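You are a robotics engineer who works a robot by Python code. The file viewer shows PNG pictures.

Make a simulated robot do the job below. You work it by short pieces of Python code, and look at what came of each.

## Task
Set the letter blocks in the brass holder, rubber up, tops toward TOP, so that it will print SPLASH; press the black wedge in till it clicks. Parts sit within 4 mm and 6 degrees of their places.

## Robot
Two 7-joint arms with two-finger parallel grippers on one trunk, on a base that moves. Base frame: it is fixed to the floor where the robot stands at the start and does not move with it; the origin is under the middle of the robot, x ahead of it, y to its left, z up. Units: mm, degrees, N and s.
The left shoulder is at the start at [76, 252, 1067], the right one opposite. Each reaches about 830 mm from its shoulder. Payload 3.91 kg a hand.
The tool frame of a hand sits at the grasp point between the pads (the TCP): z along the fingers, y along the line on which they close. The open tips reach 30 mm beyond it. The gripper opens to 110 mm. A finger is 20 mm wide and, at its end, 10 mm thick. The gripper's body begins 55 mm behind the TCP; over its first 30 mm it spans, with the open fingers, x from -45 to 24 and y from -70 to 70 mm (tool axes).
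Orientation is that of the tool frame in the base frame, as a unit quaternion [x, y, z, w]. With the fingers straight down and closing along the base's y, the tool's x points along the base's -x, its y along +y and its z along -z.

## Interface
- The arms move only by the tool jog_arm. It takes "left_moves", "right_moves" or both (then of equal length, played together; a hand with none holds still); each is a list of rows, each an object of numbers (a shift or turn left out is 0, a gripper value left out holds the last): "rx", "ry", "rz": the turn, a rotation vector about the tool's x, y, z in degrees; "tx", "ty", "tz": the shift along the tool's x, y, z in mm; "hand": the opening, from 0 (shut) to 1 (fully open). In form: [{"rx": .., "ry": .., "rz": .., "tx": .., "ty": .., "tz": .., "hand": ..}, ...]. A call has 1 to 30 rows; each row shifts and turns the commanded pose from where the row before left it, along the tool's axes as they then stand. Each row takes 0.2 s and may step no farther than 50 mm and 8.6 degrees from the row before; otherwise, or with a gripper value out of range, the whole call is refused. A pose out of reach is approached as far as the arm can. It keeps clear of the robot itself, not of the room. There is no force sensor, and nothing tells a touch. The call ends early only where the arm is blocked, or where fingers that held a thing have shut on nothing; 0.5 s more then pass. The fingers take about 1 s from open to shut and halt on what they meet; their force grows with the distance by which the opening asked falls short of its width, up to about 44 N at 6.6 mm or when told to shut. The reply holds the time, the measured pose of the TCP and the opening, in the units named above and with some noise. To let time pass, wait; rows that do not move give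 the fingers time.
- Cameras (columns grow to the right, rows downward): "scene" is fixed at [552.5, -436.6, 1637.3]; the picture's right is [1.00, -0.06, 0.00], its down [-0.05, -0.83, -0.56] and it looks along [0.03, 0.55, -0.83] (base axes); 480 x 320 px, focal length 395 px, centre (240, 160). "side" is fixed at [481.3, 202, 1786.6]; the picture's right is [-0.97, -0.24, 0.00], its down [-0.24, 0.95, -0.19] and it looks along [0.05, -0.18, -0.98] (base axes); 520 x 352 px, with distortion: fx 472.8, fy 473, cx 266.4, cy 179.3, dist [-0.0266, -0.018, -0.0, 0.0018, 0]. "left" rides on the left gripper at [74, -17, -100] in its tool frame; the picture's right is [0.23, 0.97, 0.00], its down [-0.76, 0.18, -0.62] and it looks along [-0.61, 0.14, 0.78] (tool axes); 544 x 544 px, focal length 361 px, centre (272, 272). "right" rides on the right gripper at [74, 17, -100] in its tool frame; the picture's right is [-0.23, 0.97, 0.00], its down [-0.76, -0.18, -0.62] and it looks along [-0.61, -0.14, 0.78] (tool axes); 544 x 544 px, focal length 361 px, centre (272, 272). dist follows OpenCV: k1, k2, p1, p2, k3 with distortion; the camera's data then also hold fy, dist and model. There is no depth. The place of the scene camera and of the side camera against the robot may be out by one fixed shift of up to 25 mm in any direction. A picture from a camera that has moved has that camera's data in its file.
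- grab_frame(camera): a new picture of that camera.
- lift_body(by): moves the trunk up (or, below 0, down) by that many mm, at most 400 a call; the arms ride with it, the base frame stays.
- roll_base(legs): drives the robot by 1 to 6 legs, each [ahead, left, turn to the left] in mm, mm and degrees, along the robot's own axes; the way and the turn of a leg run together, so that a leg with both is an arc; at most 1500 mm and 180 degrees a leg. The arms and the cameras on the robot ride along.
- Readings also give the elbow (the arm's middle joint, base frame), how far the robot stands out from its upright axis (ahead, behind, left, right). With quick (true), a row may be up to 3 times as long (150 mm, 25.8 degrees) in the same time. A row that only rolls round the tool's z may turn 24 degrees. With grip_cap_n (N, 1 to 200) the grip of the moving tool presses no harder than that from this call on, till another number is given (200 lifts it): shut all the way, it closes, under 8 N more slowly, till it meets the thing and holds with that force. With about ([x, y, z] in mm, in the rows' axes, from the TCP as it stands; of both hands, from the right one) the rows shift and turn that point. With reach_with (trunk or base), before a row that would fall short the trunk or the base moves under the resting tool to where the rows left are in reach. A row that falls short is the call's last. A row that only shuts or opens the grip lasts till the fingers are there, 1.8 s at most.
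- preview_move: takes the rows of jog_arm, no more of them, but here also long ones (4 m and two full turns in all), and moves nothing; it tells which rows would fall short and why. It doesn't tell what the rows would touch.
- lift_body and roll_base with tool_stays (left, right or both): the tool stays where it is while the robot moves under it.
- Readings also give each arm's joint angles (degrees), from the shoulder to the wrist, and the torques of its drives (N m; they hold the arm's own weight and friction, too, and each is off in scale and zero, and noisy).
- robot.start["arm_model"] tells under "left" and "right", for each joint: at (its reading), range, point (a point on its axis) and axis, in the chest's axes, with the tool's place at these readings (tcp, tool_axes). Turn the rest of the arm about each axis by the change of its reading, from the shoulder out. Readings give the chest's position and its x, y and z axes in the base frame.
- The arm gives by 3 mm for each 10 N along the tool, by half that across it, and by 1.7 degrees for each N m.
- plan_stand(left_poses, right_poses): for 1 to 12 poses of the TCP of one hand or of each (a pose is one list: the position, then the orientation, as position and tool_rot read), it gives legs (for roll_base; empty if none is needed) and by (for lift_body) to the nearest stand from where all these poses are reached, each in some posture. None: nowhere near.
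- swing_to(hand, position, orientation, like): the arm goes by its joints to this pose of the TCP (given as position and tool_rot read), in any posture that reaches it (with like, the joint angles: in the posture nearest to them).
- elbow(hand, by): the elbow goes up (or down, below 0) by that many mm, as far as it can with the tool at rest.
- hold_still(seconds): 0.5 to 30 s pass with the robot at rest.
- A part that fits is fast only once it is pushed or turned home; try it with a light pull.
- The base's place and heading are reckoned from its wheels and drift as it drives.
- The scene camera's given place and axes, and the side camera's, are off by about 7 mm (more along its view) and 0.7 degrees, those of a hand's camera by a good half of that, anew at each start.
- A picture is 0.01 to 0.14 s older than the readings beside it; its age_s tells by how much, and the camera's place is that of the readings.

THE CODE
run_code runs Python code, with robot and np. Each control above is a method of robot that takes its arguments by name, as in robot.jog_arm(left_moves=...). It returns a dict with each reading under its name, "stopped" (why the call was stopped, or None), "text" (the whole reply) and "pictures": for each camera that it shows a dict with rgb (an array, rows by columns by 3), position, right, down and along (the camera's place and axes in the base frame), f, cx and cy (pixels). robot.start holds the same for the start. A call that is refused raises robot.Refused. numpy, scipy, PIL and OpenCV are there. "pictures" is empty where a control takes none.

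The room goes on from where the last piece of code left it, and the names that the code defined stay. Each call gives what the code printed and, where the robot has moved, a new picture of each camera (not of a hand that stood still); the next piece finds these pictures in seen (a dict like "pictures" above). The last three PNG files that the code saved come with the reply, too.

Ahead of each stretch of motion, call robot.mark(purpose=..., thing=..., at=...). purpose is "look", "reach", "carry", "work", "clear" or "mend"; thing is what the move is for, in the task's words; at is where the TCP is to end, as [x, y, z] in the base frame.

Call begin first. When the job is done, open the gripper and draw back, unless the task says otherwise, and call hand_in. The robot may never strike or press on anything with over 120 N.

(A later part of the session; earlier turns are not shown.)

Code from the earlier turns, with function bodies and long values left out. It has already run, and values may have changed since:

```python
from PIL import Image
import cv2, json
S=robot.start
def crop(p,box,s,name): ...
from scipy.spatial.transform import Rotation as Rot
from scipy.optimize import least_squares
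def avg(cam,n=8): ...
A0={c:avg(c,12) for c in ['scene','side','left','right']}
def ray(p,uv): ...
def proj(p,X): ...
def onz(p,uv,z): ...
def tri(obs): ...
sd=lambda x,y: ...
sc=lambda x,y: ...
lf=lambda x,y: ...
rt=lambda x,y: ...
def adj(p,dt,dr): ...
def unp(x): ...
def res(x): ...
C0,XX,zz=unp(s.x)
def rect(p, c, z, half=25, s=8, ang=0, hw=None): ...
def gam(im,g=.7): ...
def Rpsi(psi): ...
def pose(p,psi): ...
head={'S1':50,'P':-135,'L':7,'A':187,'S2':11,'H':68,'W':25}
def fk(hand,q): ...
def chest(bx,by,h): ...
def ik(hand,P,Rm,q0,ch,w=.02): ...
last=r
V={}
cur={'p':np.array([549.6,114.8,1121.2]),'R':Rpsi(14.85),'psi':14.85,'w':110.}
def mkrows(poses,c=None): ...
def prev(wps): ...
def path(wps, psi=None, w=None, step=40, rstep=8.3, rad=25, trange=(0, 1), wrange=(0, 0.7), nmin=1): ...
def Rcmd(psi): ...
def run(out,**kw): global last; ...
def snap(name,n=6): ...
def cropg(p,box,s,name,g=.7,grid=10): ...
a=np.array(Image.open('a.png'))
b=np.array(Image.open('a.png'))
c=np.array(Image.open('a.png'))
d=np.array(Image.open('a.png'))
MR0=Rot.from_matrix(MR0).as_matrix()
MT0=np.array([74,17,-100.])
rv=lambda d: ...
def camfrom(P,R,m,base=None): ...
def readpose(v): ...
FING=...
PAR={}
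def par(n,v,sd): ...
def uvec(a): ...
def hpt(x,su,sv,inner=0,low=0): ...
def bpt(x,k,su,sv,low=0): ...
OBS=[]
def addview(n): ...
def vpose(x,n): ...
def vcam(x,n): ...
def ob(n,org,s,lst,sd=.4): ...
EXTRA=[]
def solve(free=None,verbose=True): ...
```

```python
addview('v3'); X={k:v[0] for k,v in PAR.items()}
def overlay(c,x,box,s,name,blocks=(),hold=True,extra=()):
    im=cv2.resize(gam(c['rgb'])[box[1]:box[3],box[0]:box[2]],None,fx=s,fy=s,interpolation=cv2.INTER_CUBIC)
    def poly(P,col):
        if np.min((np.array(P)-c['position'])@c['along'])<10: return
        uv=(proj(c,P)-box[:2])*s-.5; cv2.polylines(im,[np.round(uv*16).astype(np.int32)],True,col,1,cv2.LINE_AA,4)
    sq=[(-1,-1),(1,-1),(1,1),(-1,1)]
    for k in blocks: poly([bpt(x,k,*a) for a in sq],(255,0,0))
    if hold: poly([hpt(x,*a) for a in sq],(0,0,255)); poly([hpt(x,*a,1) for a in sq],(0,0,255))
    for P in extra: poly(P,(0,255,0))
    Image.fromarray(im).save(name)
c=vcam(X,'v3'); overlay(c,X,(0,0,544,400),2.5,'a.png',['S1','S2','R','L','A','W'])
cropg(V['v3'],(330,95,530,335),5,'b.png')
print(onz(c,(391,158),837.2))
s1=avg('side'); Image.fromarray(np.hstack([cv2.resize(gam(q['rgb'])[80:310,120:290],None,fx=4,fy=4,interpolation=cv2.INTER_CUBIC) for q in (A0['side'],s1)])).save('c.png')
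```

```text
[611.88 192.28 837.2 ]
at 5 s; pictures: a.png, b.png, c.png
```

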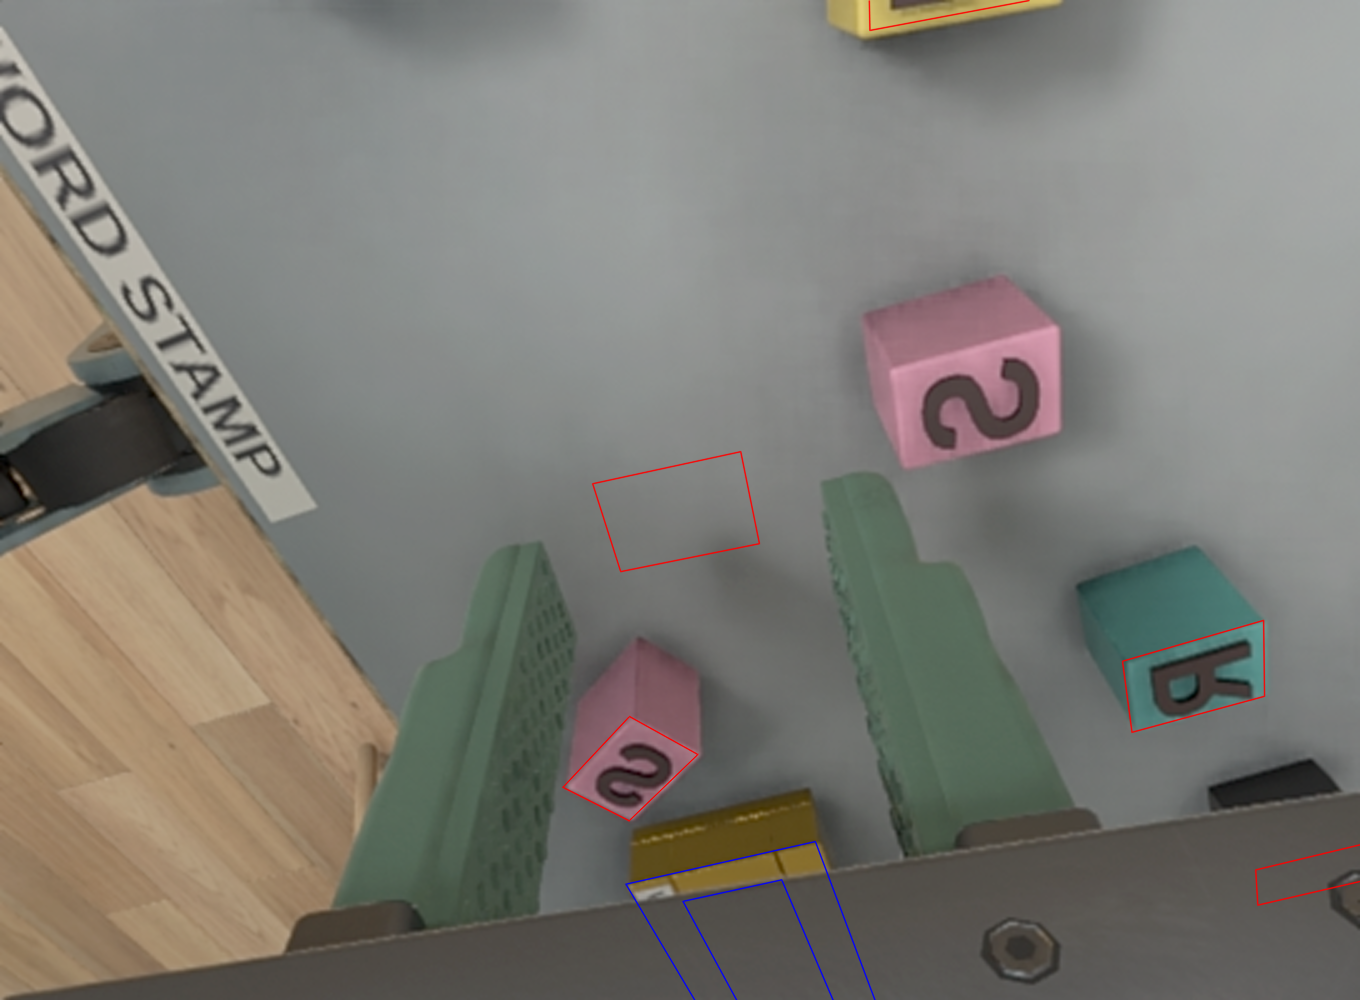

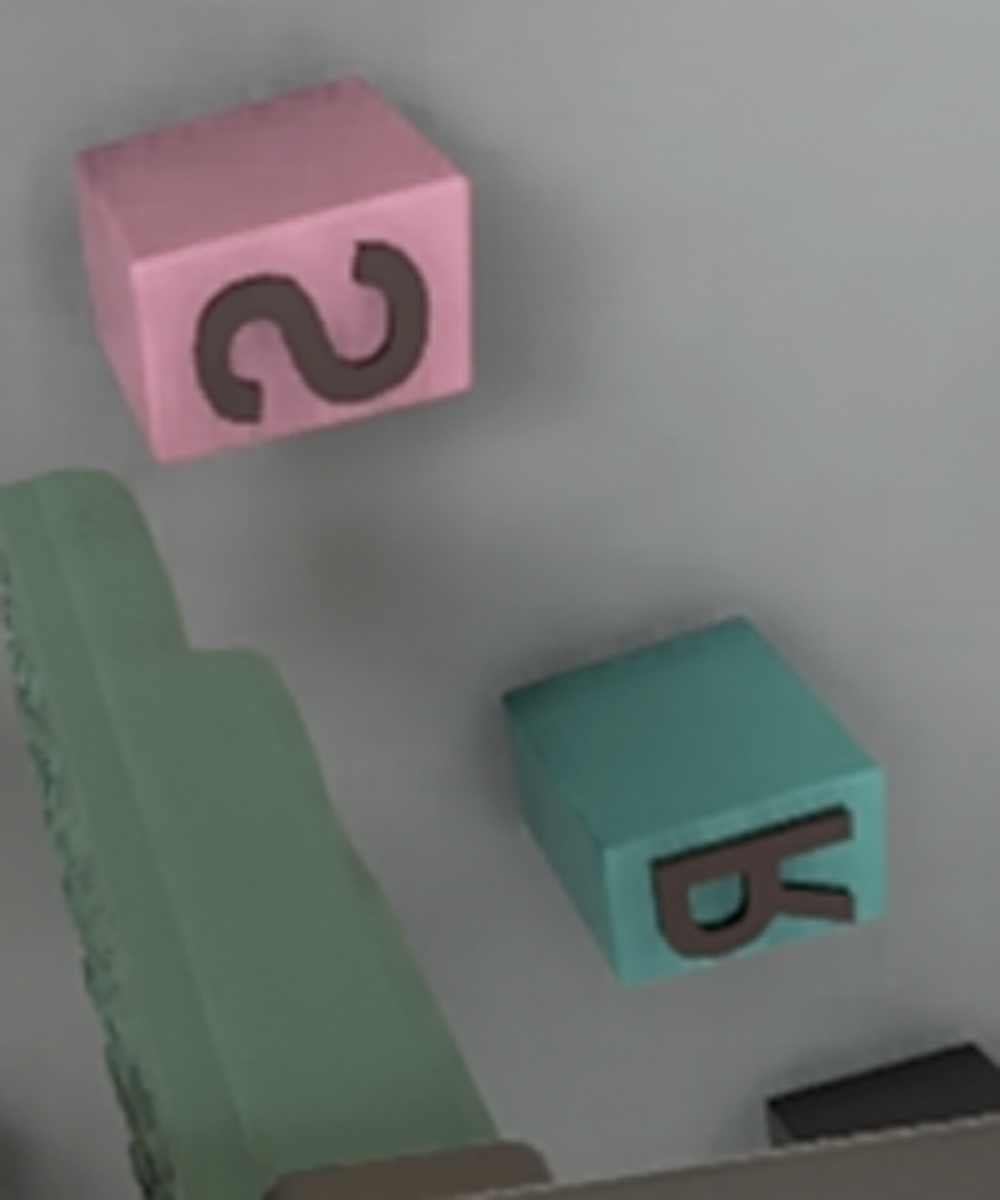

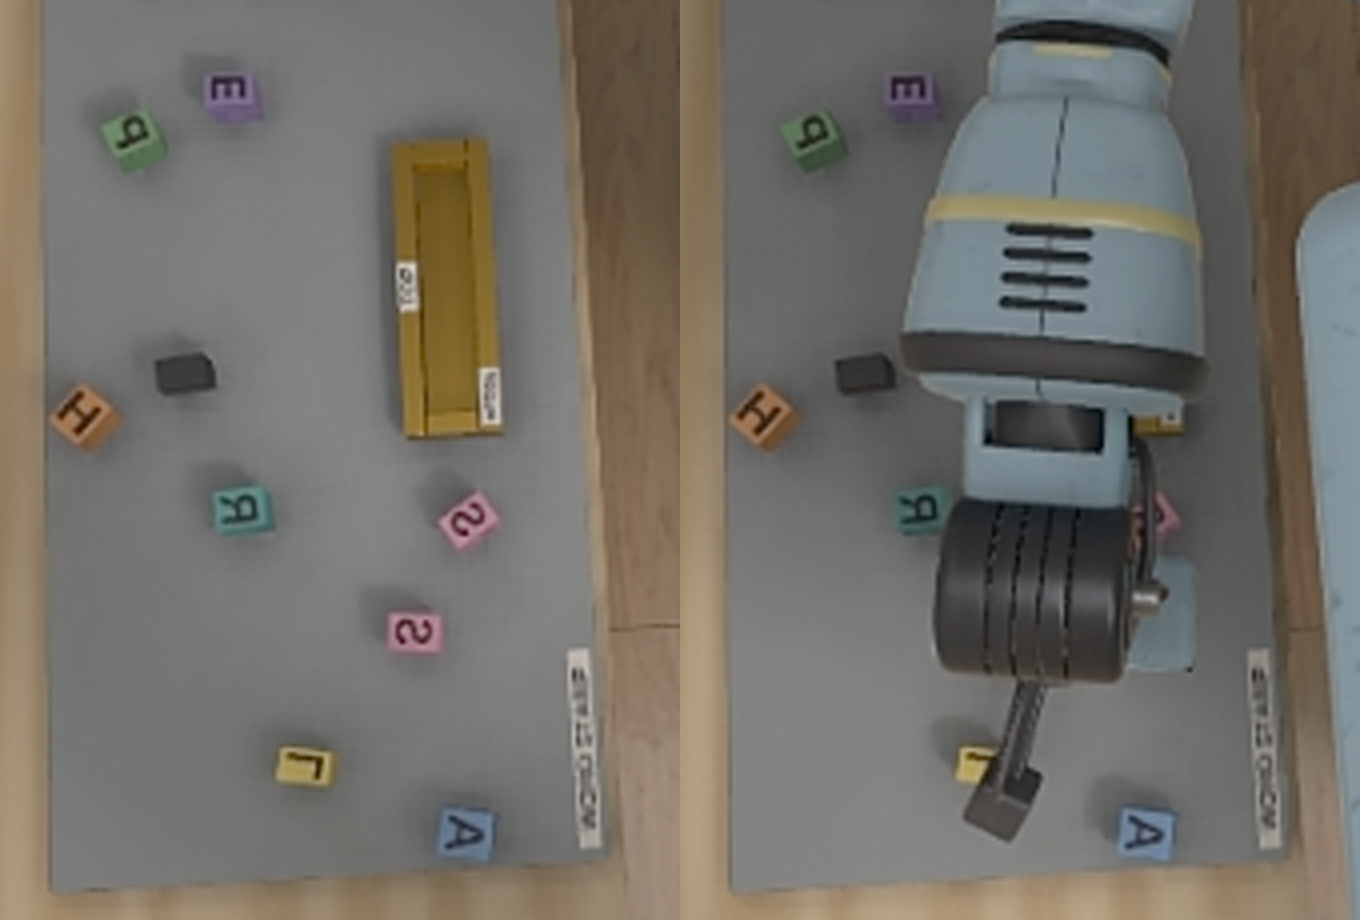

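```python
q=avg('right'); d=np.abs(q['rgb'].astype(float)-V['v3']['rgb'])[100:200,335:440]; print('change',d.mean(),d.max())
par('S2b',[611,194,11,8.9],20)
ob('v3',(330,95),5,[(bpt,('S2b',-1,1),(134,263)),(bpt,('S2b',1,1),(469,174)),(bpt,('S2b',1,-1),(472,389)),(bpt,('S2b',-1,-1),(156,466)),(bpt,('S2b',-1,1,1),(74,153)),(bpt,('S2b',1,1,1),(358,70)),
(bpt,('R',-1,1),(607,847)),(bpt,('R',1,1),(884,766)),(bpt,('R',1,-1),(885,917)),(bpt,('R',-1,-1),(620,987)),(bpt,('R',-1,1,1),(500,693)),(bpt,('R',1,1,1),(744,614)),
(bpt,('W',-1,1,1),(765,1102)),(bpt,('W',1,1,1),(976,1041))])
ob('v3',(180,120),5,[(bpt,('S1',-1,1),(234,973)),(bpt,('S1',1,1),(367,836)),(bpt,('S1',1,-1),(504,909)),(bpt,('S1',-1,-1),(366,1043)),(bpt,('S1',1,1,1),(378,673))])
X=solve()
```

```text
change 2.300253968253968 6.0
m [-0.11 -1.35  3.93 -0.01  0.25  0.13] +- [0.36 0.38 0.58 0.11 0.14 0.12]
f [ 9.48 29.88 51.02] +- [0.1  0.5  0.26]
hold [594.09  -7.27 826.6   17.28  78.88  25.25  67.38  13.51  18.31  13.63] +- [0.59 0.88 1.15 0.17 0.35 0.16 0.31 0.15 0.55 1.09]
blk [837.03  12.74  28.68] +- [1.01 0.06 0.27]
S1 [551.36 111.18  51.27   8.85] +- [0.41 0.53 0.31 0.08]
S2 [563.94 172.52  11.26   8.91] +- [0.43 0.43 0.32 0.08]
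R [664.9  133.14  20.39   9.88] +- [0.63 0.54 0.38 0.12]
H [756.82 105.31  66.02  11.57] +- [0.91 0.81 1.08 0.34]
W [713.17  72.01  22.03   6.92] +- [0.78 0.73 0.96 0.25]
P [ 777.76  -43.04 -135.      9.  ] +- [20. 20. 20. 20.]
L [601.89 249.62   7.     8.  ] +- [20. 20. 20. 20.]
A [516.29 262.4  187.    10.5 ] +- [20. 20. 20. 20.]
v1 [ 0.25 -0.26  0.06 -0.07 -0.06  0.01] +- [0.45 0.45 0.47 0.09 0.09 0.08]
v2 [ 0.13  0.28  0.04  0.01 -0.02 -0.  ] +- [0.37 0.39 0.41 0.09 0.09 0.09]
v3 [-0.39 -0.02 -0.09  0.07  0.   -0.03] +- [0.41 0.4  0.45 0.1  0.09 0.09]
S2b [611.69 191.24  13.6    8.88] +- [0.51 0.42 0.32 0.09]
cost 60.20535750249593 227
at 5 s; pictures: none, as the robot has not moved
```

```python
def off(n,x=None):
    x=x or X; P,R=vpose(x,n); c=V[n]['cmd']
    return np.r_[P-c['p'],(Rot.from_matrix(R)*c['R'].inv()).as_rotvec(degrees=True)]
for n in ['v1','v2','v3']: print(n,off(n))
o=off('v3')
robot.mark(purpose='reach',thing='letter block S',at=[611.7,191.2,856])
run(path([[611.7-o[0],191.2-o[1],877]],psi=-76.4)); snap('v4'); addview('v4'); X={k:v[0] for k,v in PAR.items()}
overlay(vcam(X,'v4'),X,(180,120,400,340),5,'a.png',['S2b','R'])
```

```text
v1 [ 0.45  0.09 -0.24 -0.04 -0.06 -0.02]
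v2 [ 1.26 -0.64 -0.19  0.06 -0.07 -0.36]
v3 [ 2.09 -1.06 -0.11  0.15  0.12 -0.04]
t 6.6 rows 3 stopped None cmd [609.61 192.26 877.  ] -76.4 err [ 1.79 -0.06  0.1 ] [-0.14 -0.18 -0.11] w 43.3 
   q [127.9, 23.6, -97.1, 100.9, -85.7, 84.4, -11.9] tau [19.27, 1.3, 10.91, -0.56, -0.15, 0.13, 0.32] chest [177.2, 147.7, 1077.1]
at 7 s; pictures: scene, right, side, a.png
```

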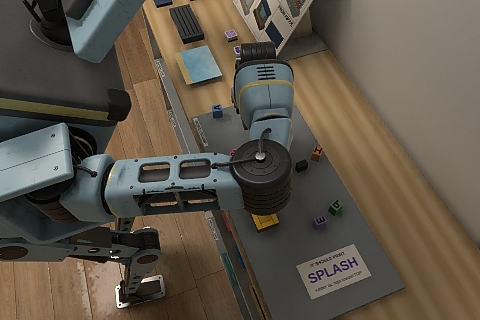

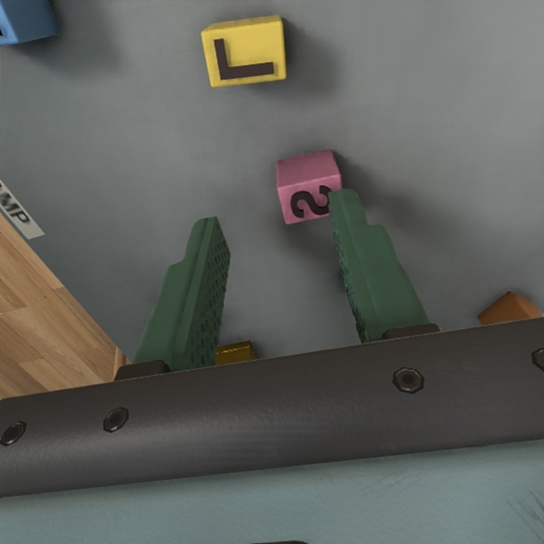

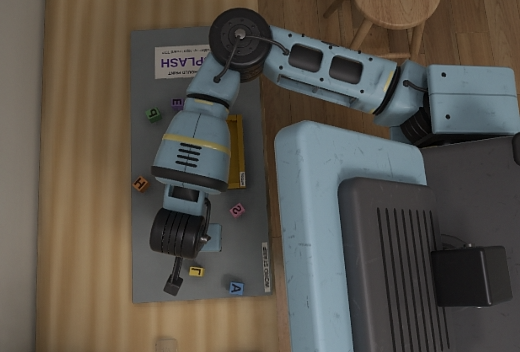

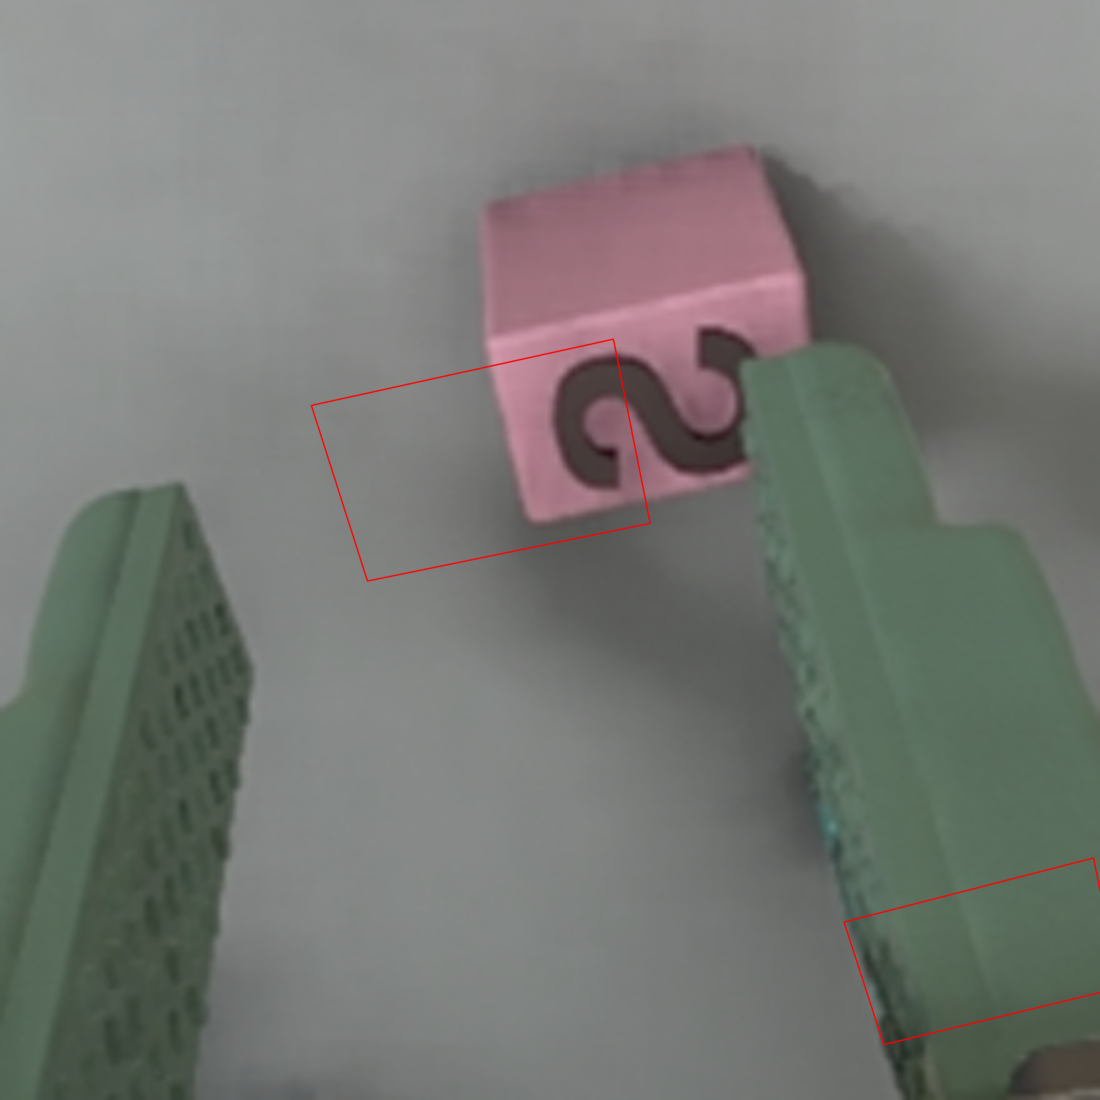

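```python
last=robot.hold_still(seconds=1.0); print(np.array(last['right_position'])-cur['p'],last['right_joint angles'])
snap('v5'); addview('v5'); X={k:v[0] for k,v in PAR.items()}
d=np.abs(V['v5']['rgb'].astype(float)-V['v4']['rgb'])[140:230,265:350]; print('change',d.mean(),d.max())
cropg(V['v5'],(180,0,400,240),5,'a.png')
```

```text
[2.09 0.04 0.  ] [127.9, 23.6, -97.1, 100.9, -85.8, 84.4, -11.9]
change 4.877342047930283 54.0
at 8 s; pictures: scene, side, a.png
```

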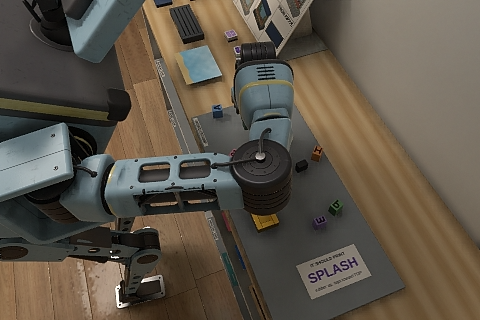

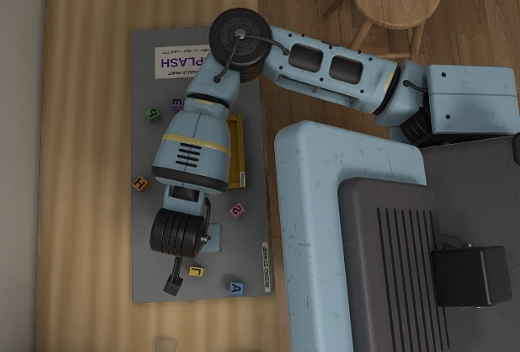

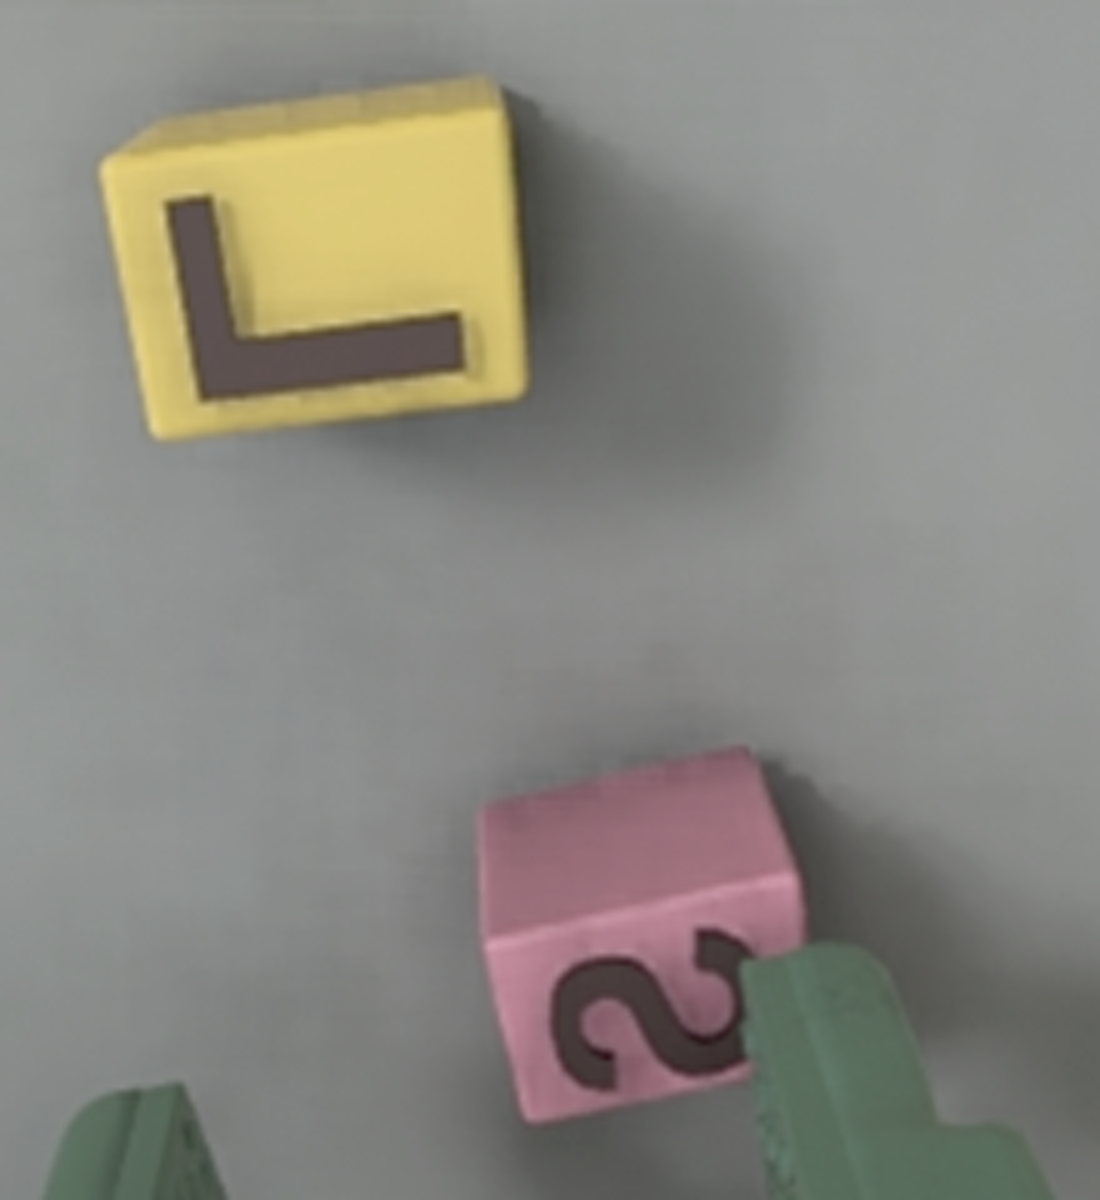

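```python
par('S2c',[626,197,13,8.9],20)
ob('v5',(180,0),5,[(bpt,('S2c',-1,1),(484,941)),(bpt,('S2c',1,1),(801,871)),(bpt,('S2c',-1,-1),(526,1125)),(bpt,('S2c',-1,1,1),(477,806)),(bpt,('S2c',1,1,1),(749,743)),
(bpt,('L',-1,1),(97,160)),(bpt,('L',1,1),(509,105)),(bpt,('L',1,-1),(529,398)),(bpt,('L',-1,-1),(152,444)),(bpt,('L',-1,1,1),(162,119)),(bpt,('L',1,1,1),(495,73))])
X=solve(verbose=False); print(X['S2c'],X['L'],X['blk'],X['m']); o=off('v5'); print(o)
b=X['S2c']; T=np.array([b[0]-o[0],b[1]-o[1],855.5])
robot.mark(purpose='reach',thing='letter block S',at=list(map(float,T)))
run(path([T+[0,0,17],T],psi=b[2]-90-o[5],rad=8,step=20,trange=(0,.4))); snap('v6'); addview('v6'); X={k:v[0] for k,v in PAR.items()}
overlay(vcam(X,'v6'),X,(180,120,400,340),5,'a.png',['S2c','R'])
```

```text
cost 68.07872981385754 265
[626.08 197.75  13.31   8.78] [600.81 249.2    6.36   8.12] [837.67  12.73  28.63] [ 0.05 -1.45  4.   -0.04  0.18  0.12]
[ 1.94 -0.82 -0.59 -0.13 -0.28 -0.19]
t 8.6 rows 3 stopped None cmd [624.14 198.56 855.5 ] -76.5 err [ 0.76  0.04 -0.3 ] [-0.14 -0.18 -0.01] w 43.3 
   q [125.6, 22.2, -98.2, 97.1, -87.6, 83.0, -14.2] tau [19.74, 1.37, 10.95, -0.13, -0.17, 0.07, 0.29] chest [177.3, 147.8, 1077.1]
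at 9 s; pictures: scene, right, side, a.png
```

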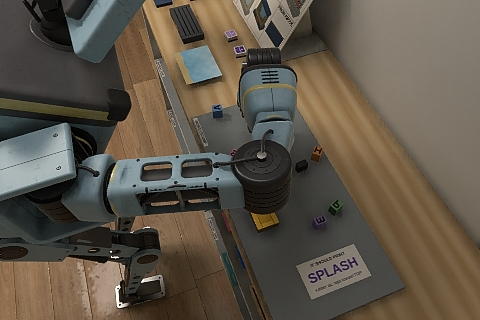

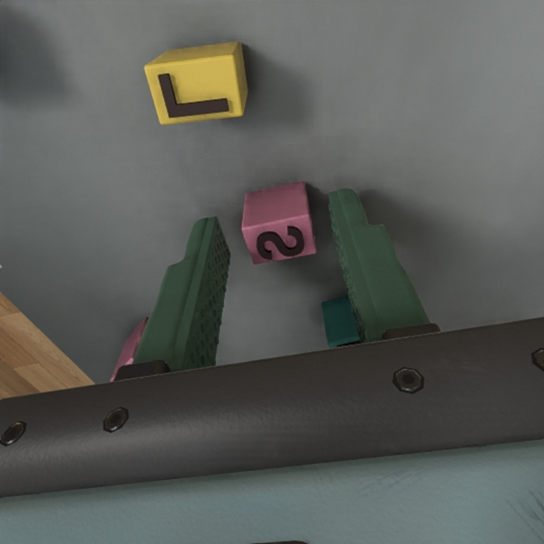

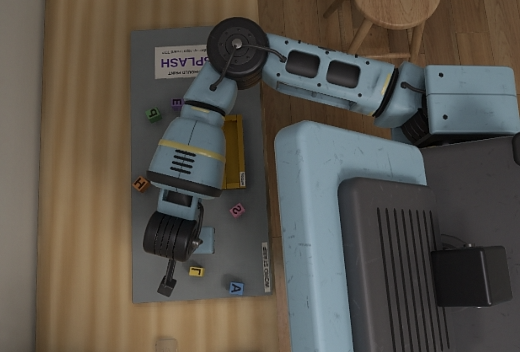

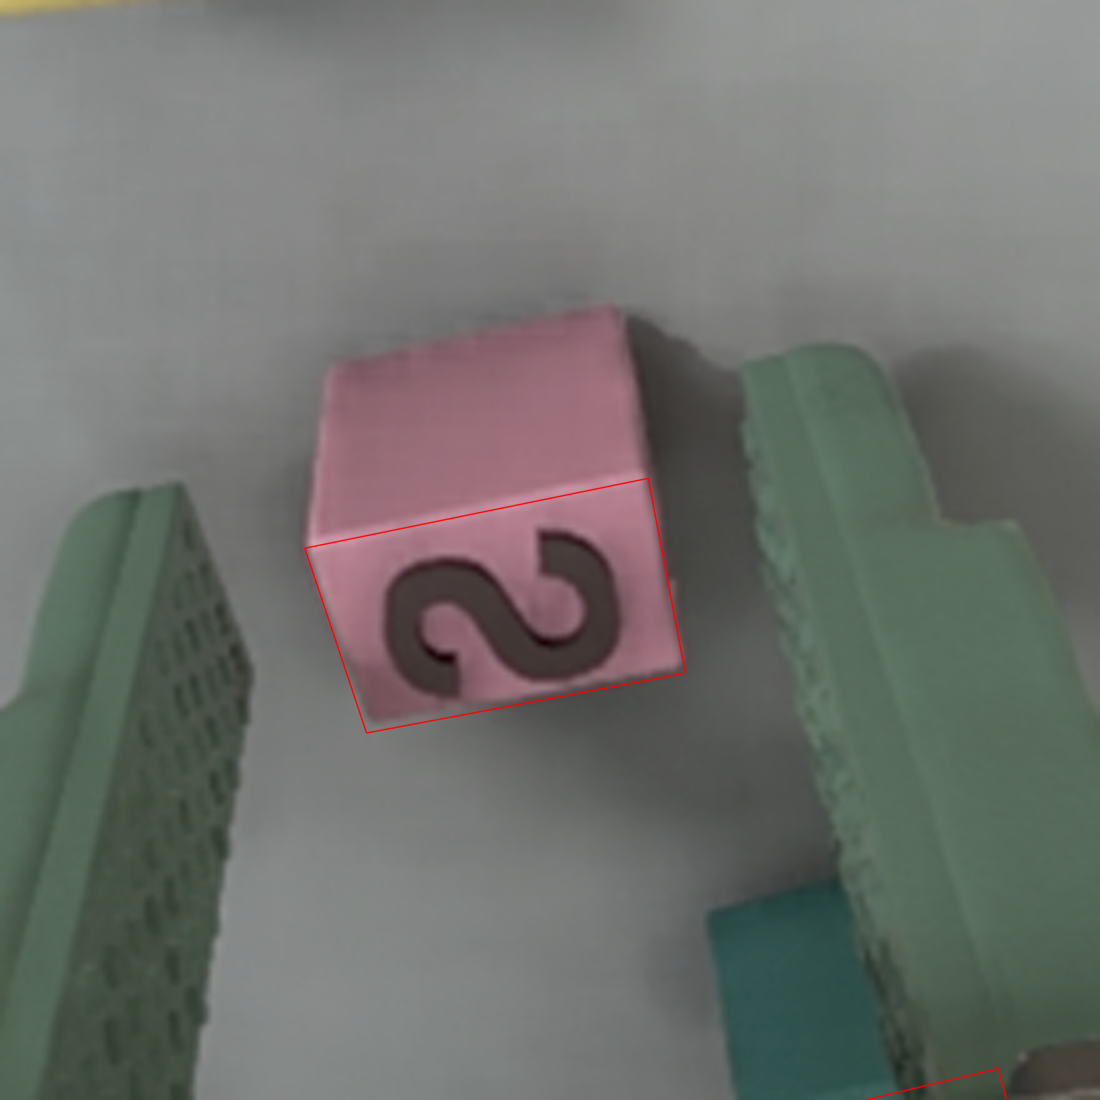

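```python
ob('v6',(180,120),5,[(bpt,('S2c',-1,1),(305,540)),(bpt,('S2c',1,1),(650,469)),(bpt,('S2c',1,-1),(685,667)),(bpt,('S2c',-1,-1),(366,725)),(bpt,('S2c',-1,1,1),(327,364)),(bpt,('S2c',1,1,1),(621,302))])
run([(cur['p'],cur['psi'],0)],grip_cap_n=22); snap('g1')
cropg(V['g1'],(210,160,350,300),8,'a.png')
im=[rect(vcam(X,'v1'),[515.3,262],837.6,20,10,7),rect(C0['left'],XX['A'],837.6,20,10,7),rect(vcam(X,'v2'),X['H'],837.6,20,10,66)]
im2=[rect(C0['right'],XX['P'],837.6,20,10,45),rect(C0['side'],XX['P'],837.6,20,10,45),rect(vcam(X,'v1'),X['W'],837.6,20,10,22)]
Image.fromarray(gam(np.vstack([np.hstack(im),np.hstack(im2)]))).save('b.png')
```

```text
t 9.9 rows 1 stopped None cmd [624.14 198.56 855.5 ] -76.5 err [ 0.66 -0.06 -0.4 ] [-0.14 -0.18 -0.1 ] w 25.2 
   q [125.6, 22.2, -98.1, 97.0, -87.6, 83.0, -14.2] tau [19.68, 1.0, 11.39, 0.2, -0.11, 0.24, 0.26] chest [177.3, 147.8, 1077.1]
at 10 s; pictures: scene, right, side, a.png, b.png
```

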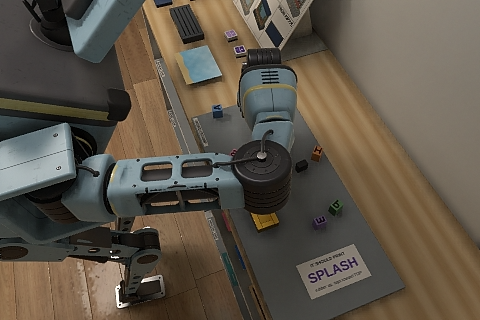

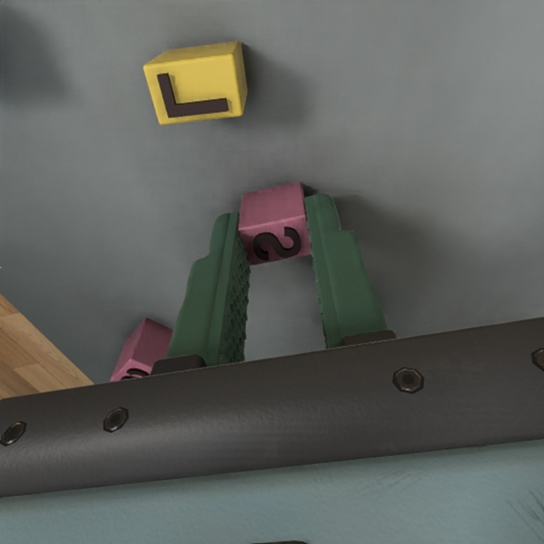

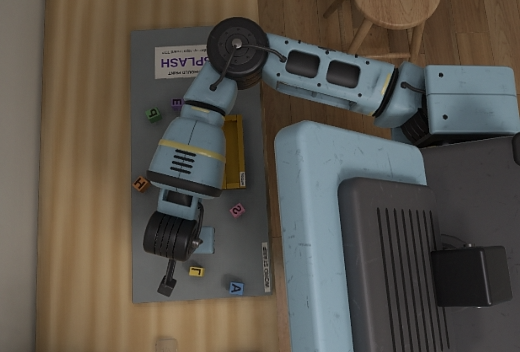

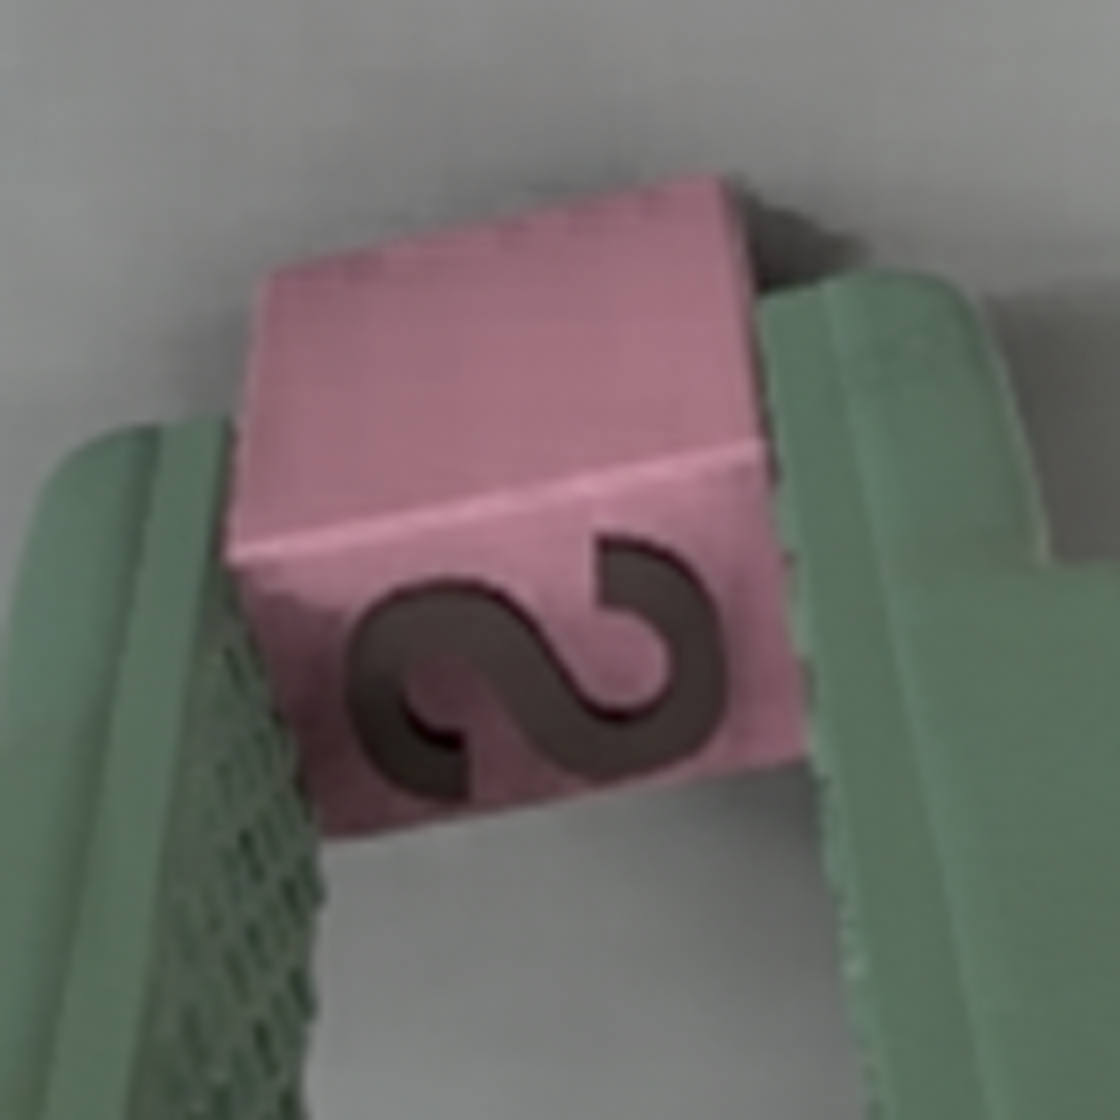

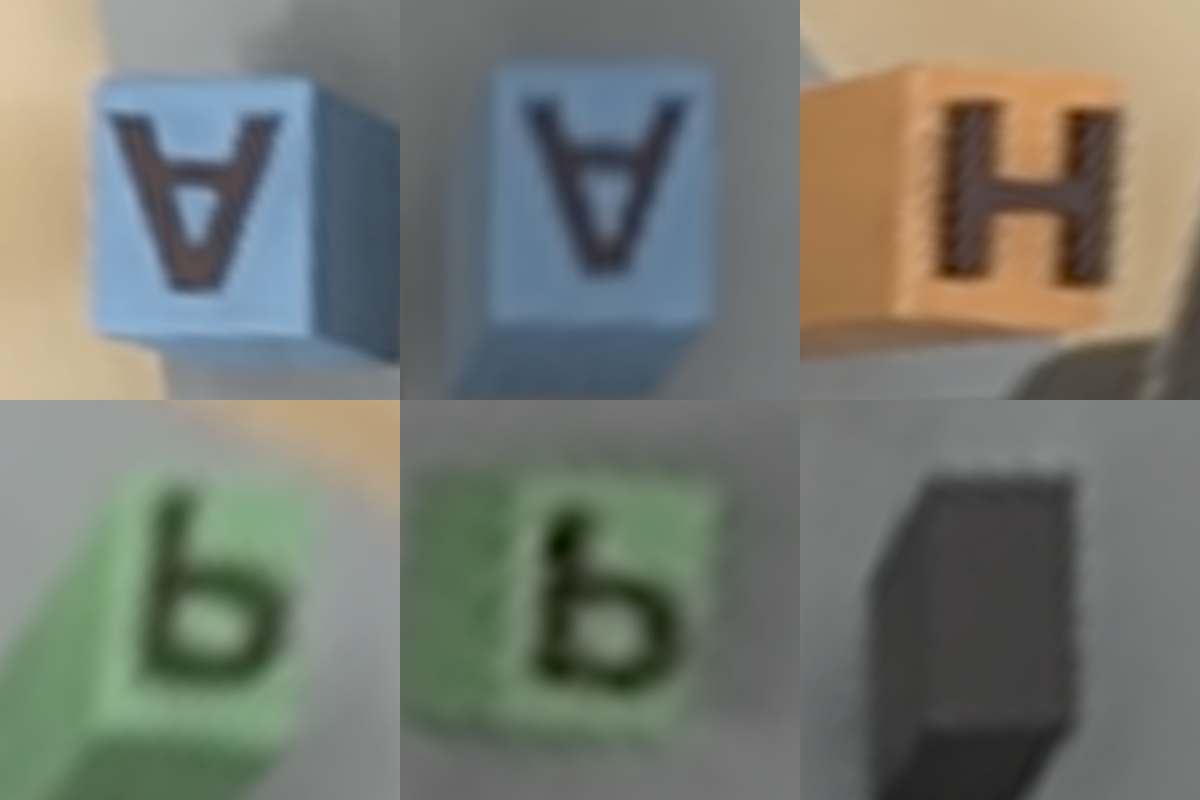

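```python
X=solve(verbose=False); h=X['hold']; print(h,off('v6'))
U,VV=uvec(h[3]); o=off('v6')
def slot(v,z,u=0):
    h=X['hold']; U,VV=uvec(h[3]); P=h[:3]+U*u+VV*v; P[2]=z; return P
T=slot(-55.5,878)-o[:3]*[1,1,0]
pp=path([cur['p']+[0,0,55],T+[0,0,32],T],psi=h[3]-270,trange=(.07,.95),rad=20)
print(len(pp),robot.preview_move(right_moves=mkrows([(p,Rcmd(ps),w) for p,ps,w in pp]))['text'])
robot.mark(purpose='carry',thing='letter block S',at=list(map(float,slot(-58,860))))
run(pp); snap('h1'); addview('h1'); X={k:v[0] for k,v in PAR.items()}
overlay(vcam(X,'h1'),X,(170,110,410,370),5,'a.png')
```

```text
cost 69.3760756365156 283
[594.09  -6.97 827.06  17.28  78.77  25.21  67.28  13.49  18.25  13.6 ] [ 0.68 -1.1  -0.24 -0.1  -0.19 -0.02]
24 every row is in reach
t 15.2 rows 24 stopped None cmd [609.9  -58.86 878.  ] -252.7 err [1.   0.86 1.2 ] [ 0.25 -0.04  0.13] w 25.0 
   q [136.8, 66.9, -106.8, 123.9, -86.9, 84.0, 143.4] tau [13.02, -1.55, 10.74, -0.1, -0.07, 0.29, 0.17] chest [177.2, 146.6, 1076.4]
at 15 s; pictures: scene, right, side, a.png
```

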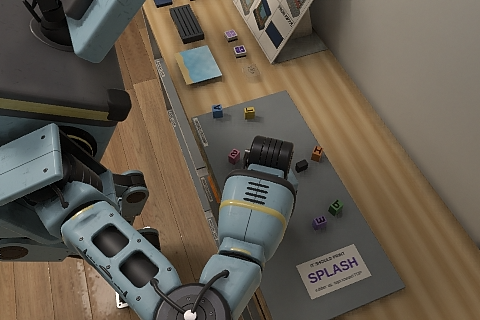

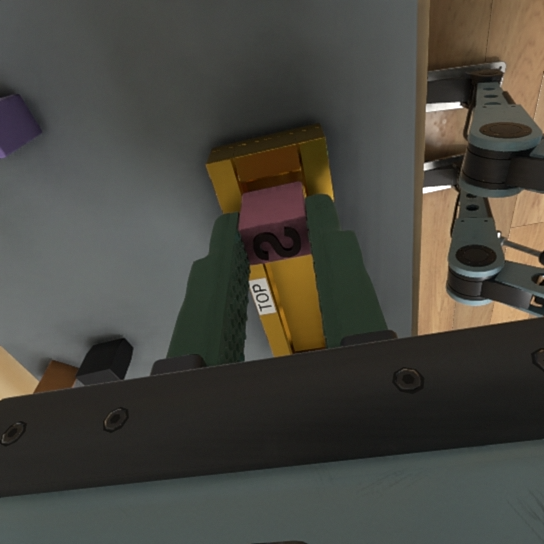

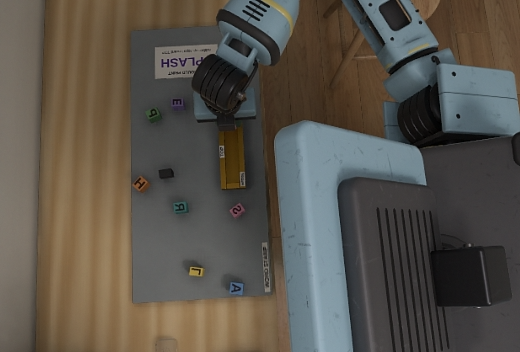

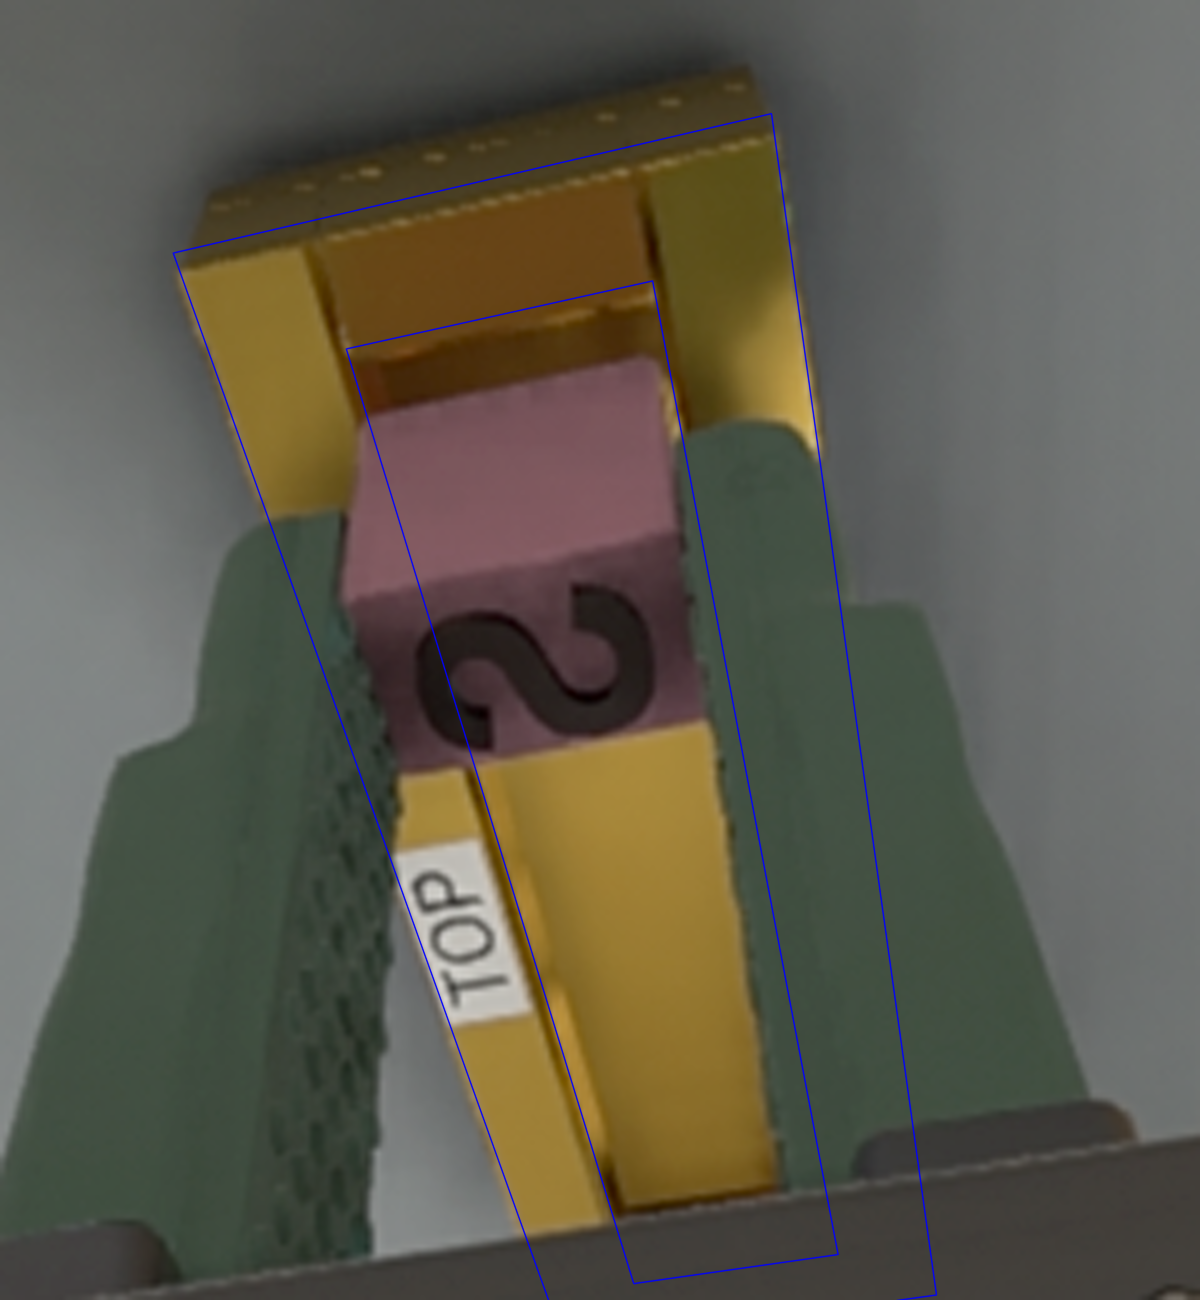

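```python
cropg(V['h1'],(195,115,345,275),8,'a.png',.6)
Image.fromarray(gam(np.vstack([rect(vcam(X,n),X['hold'],827,32,8,X['hold'][3],88) for n in ['h1','v1','v2']]),.6)).save('b.png')
cropg(V['h1'],(20,310,160,410),8,'c.png',.45)
```

```text
at 15 s; pictures: a.png, b.png, c.png
```

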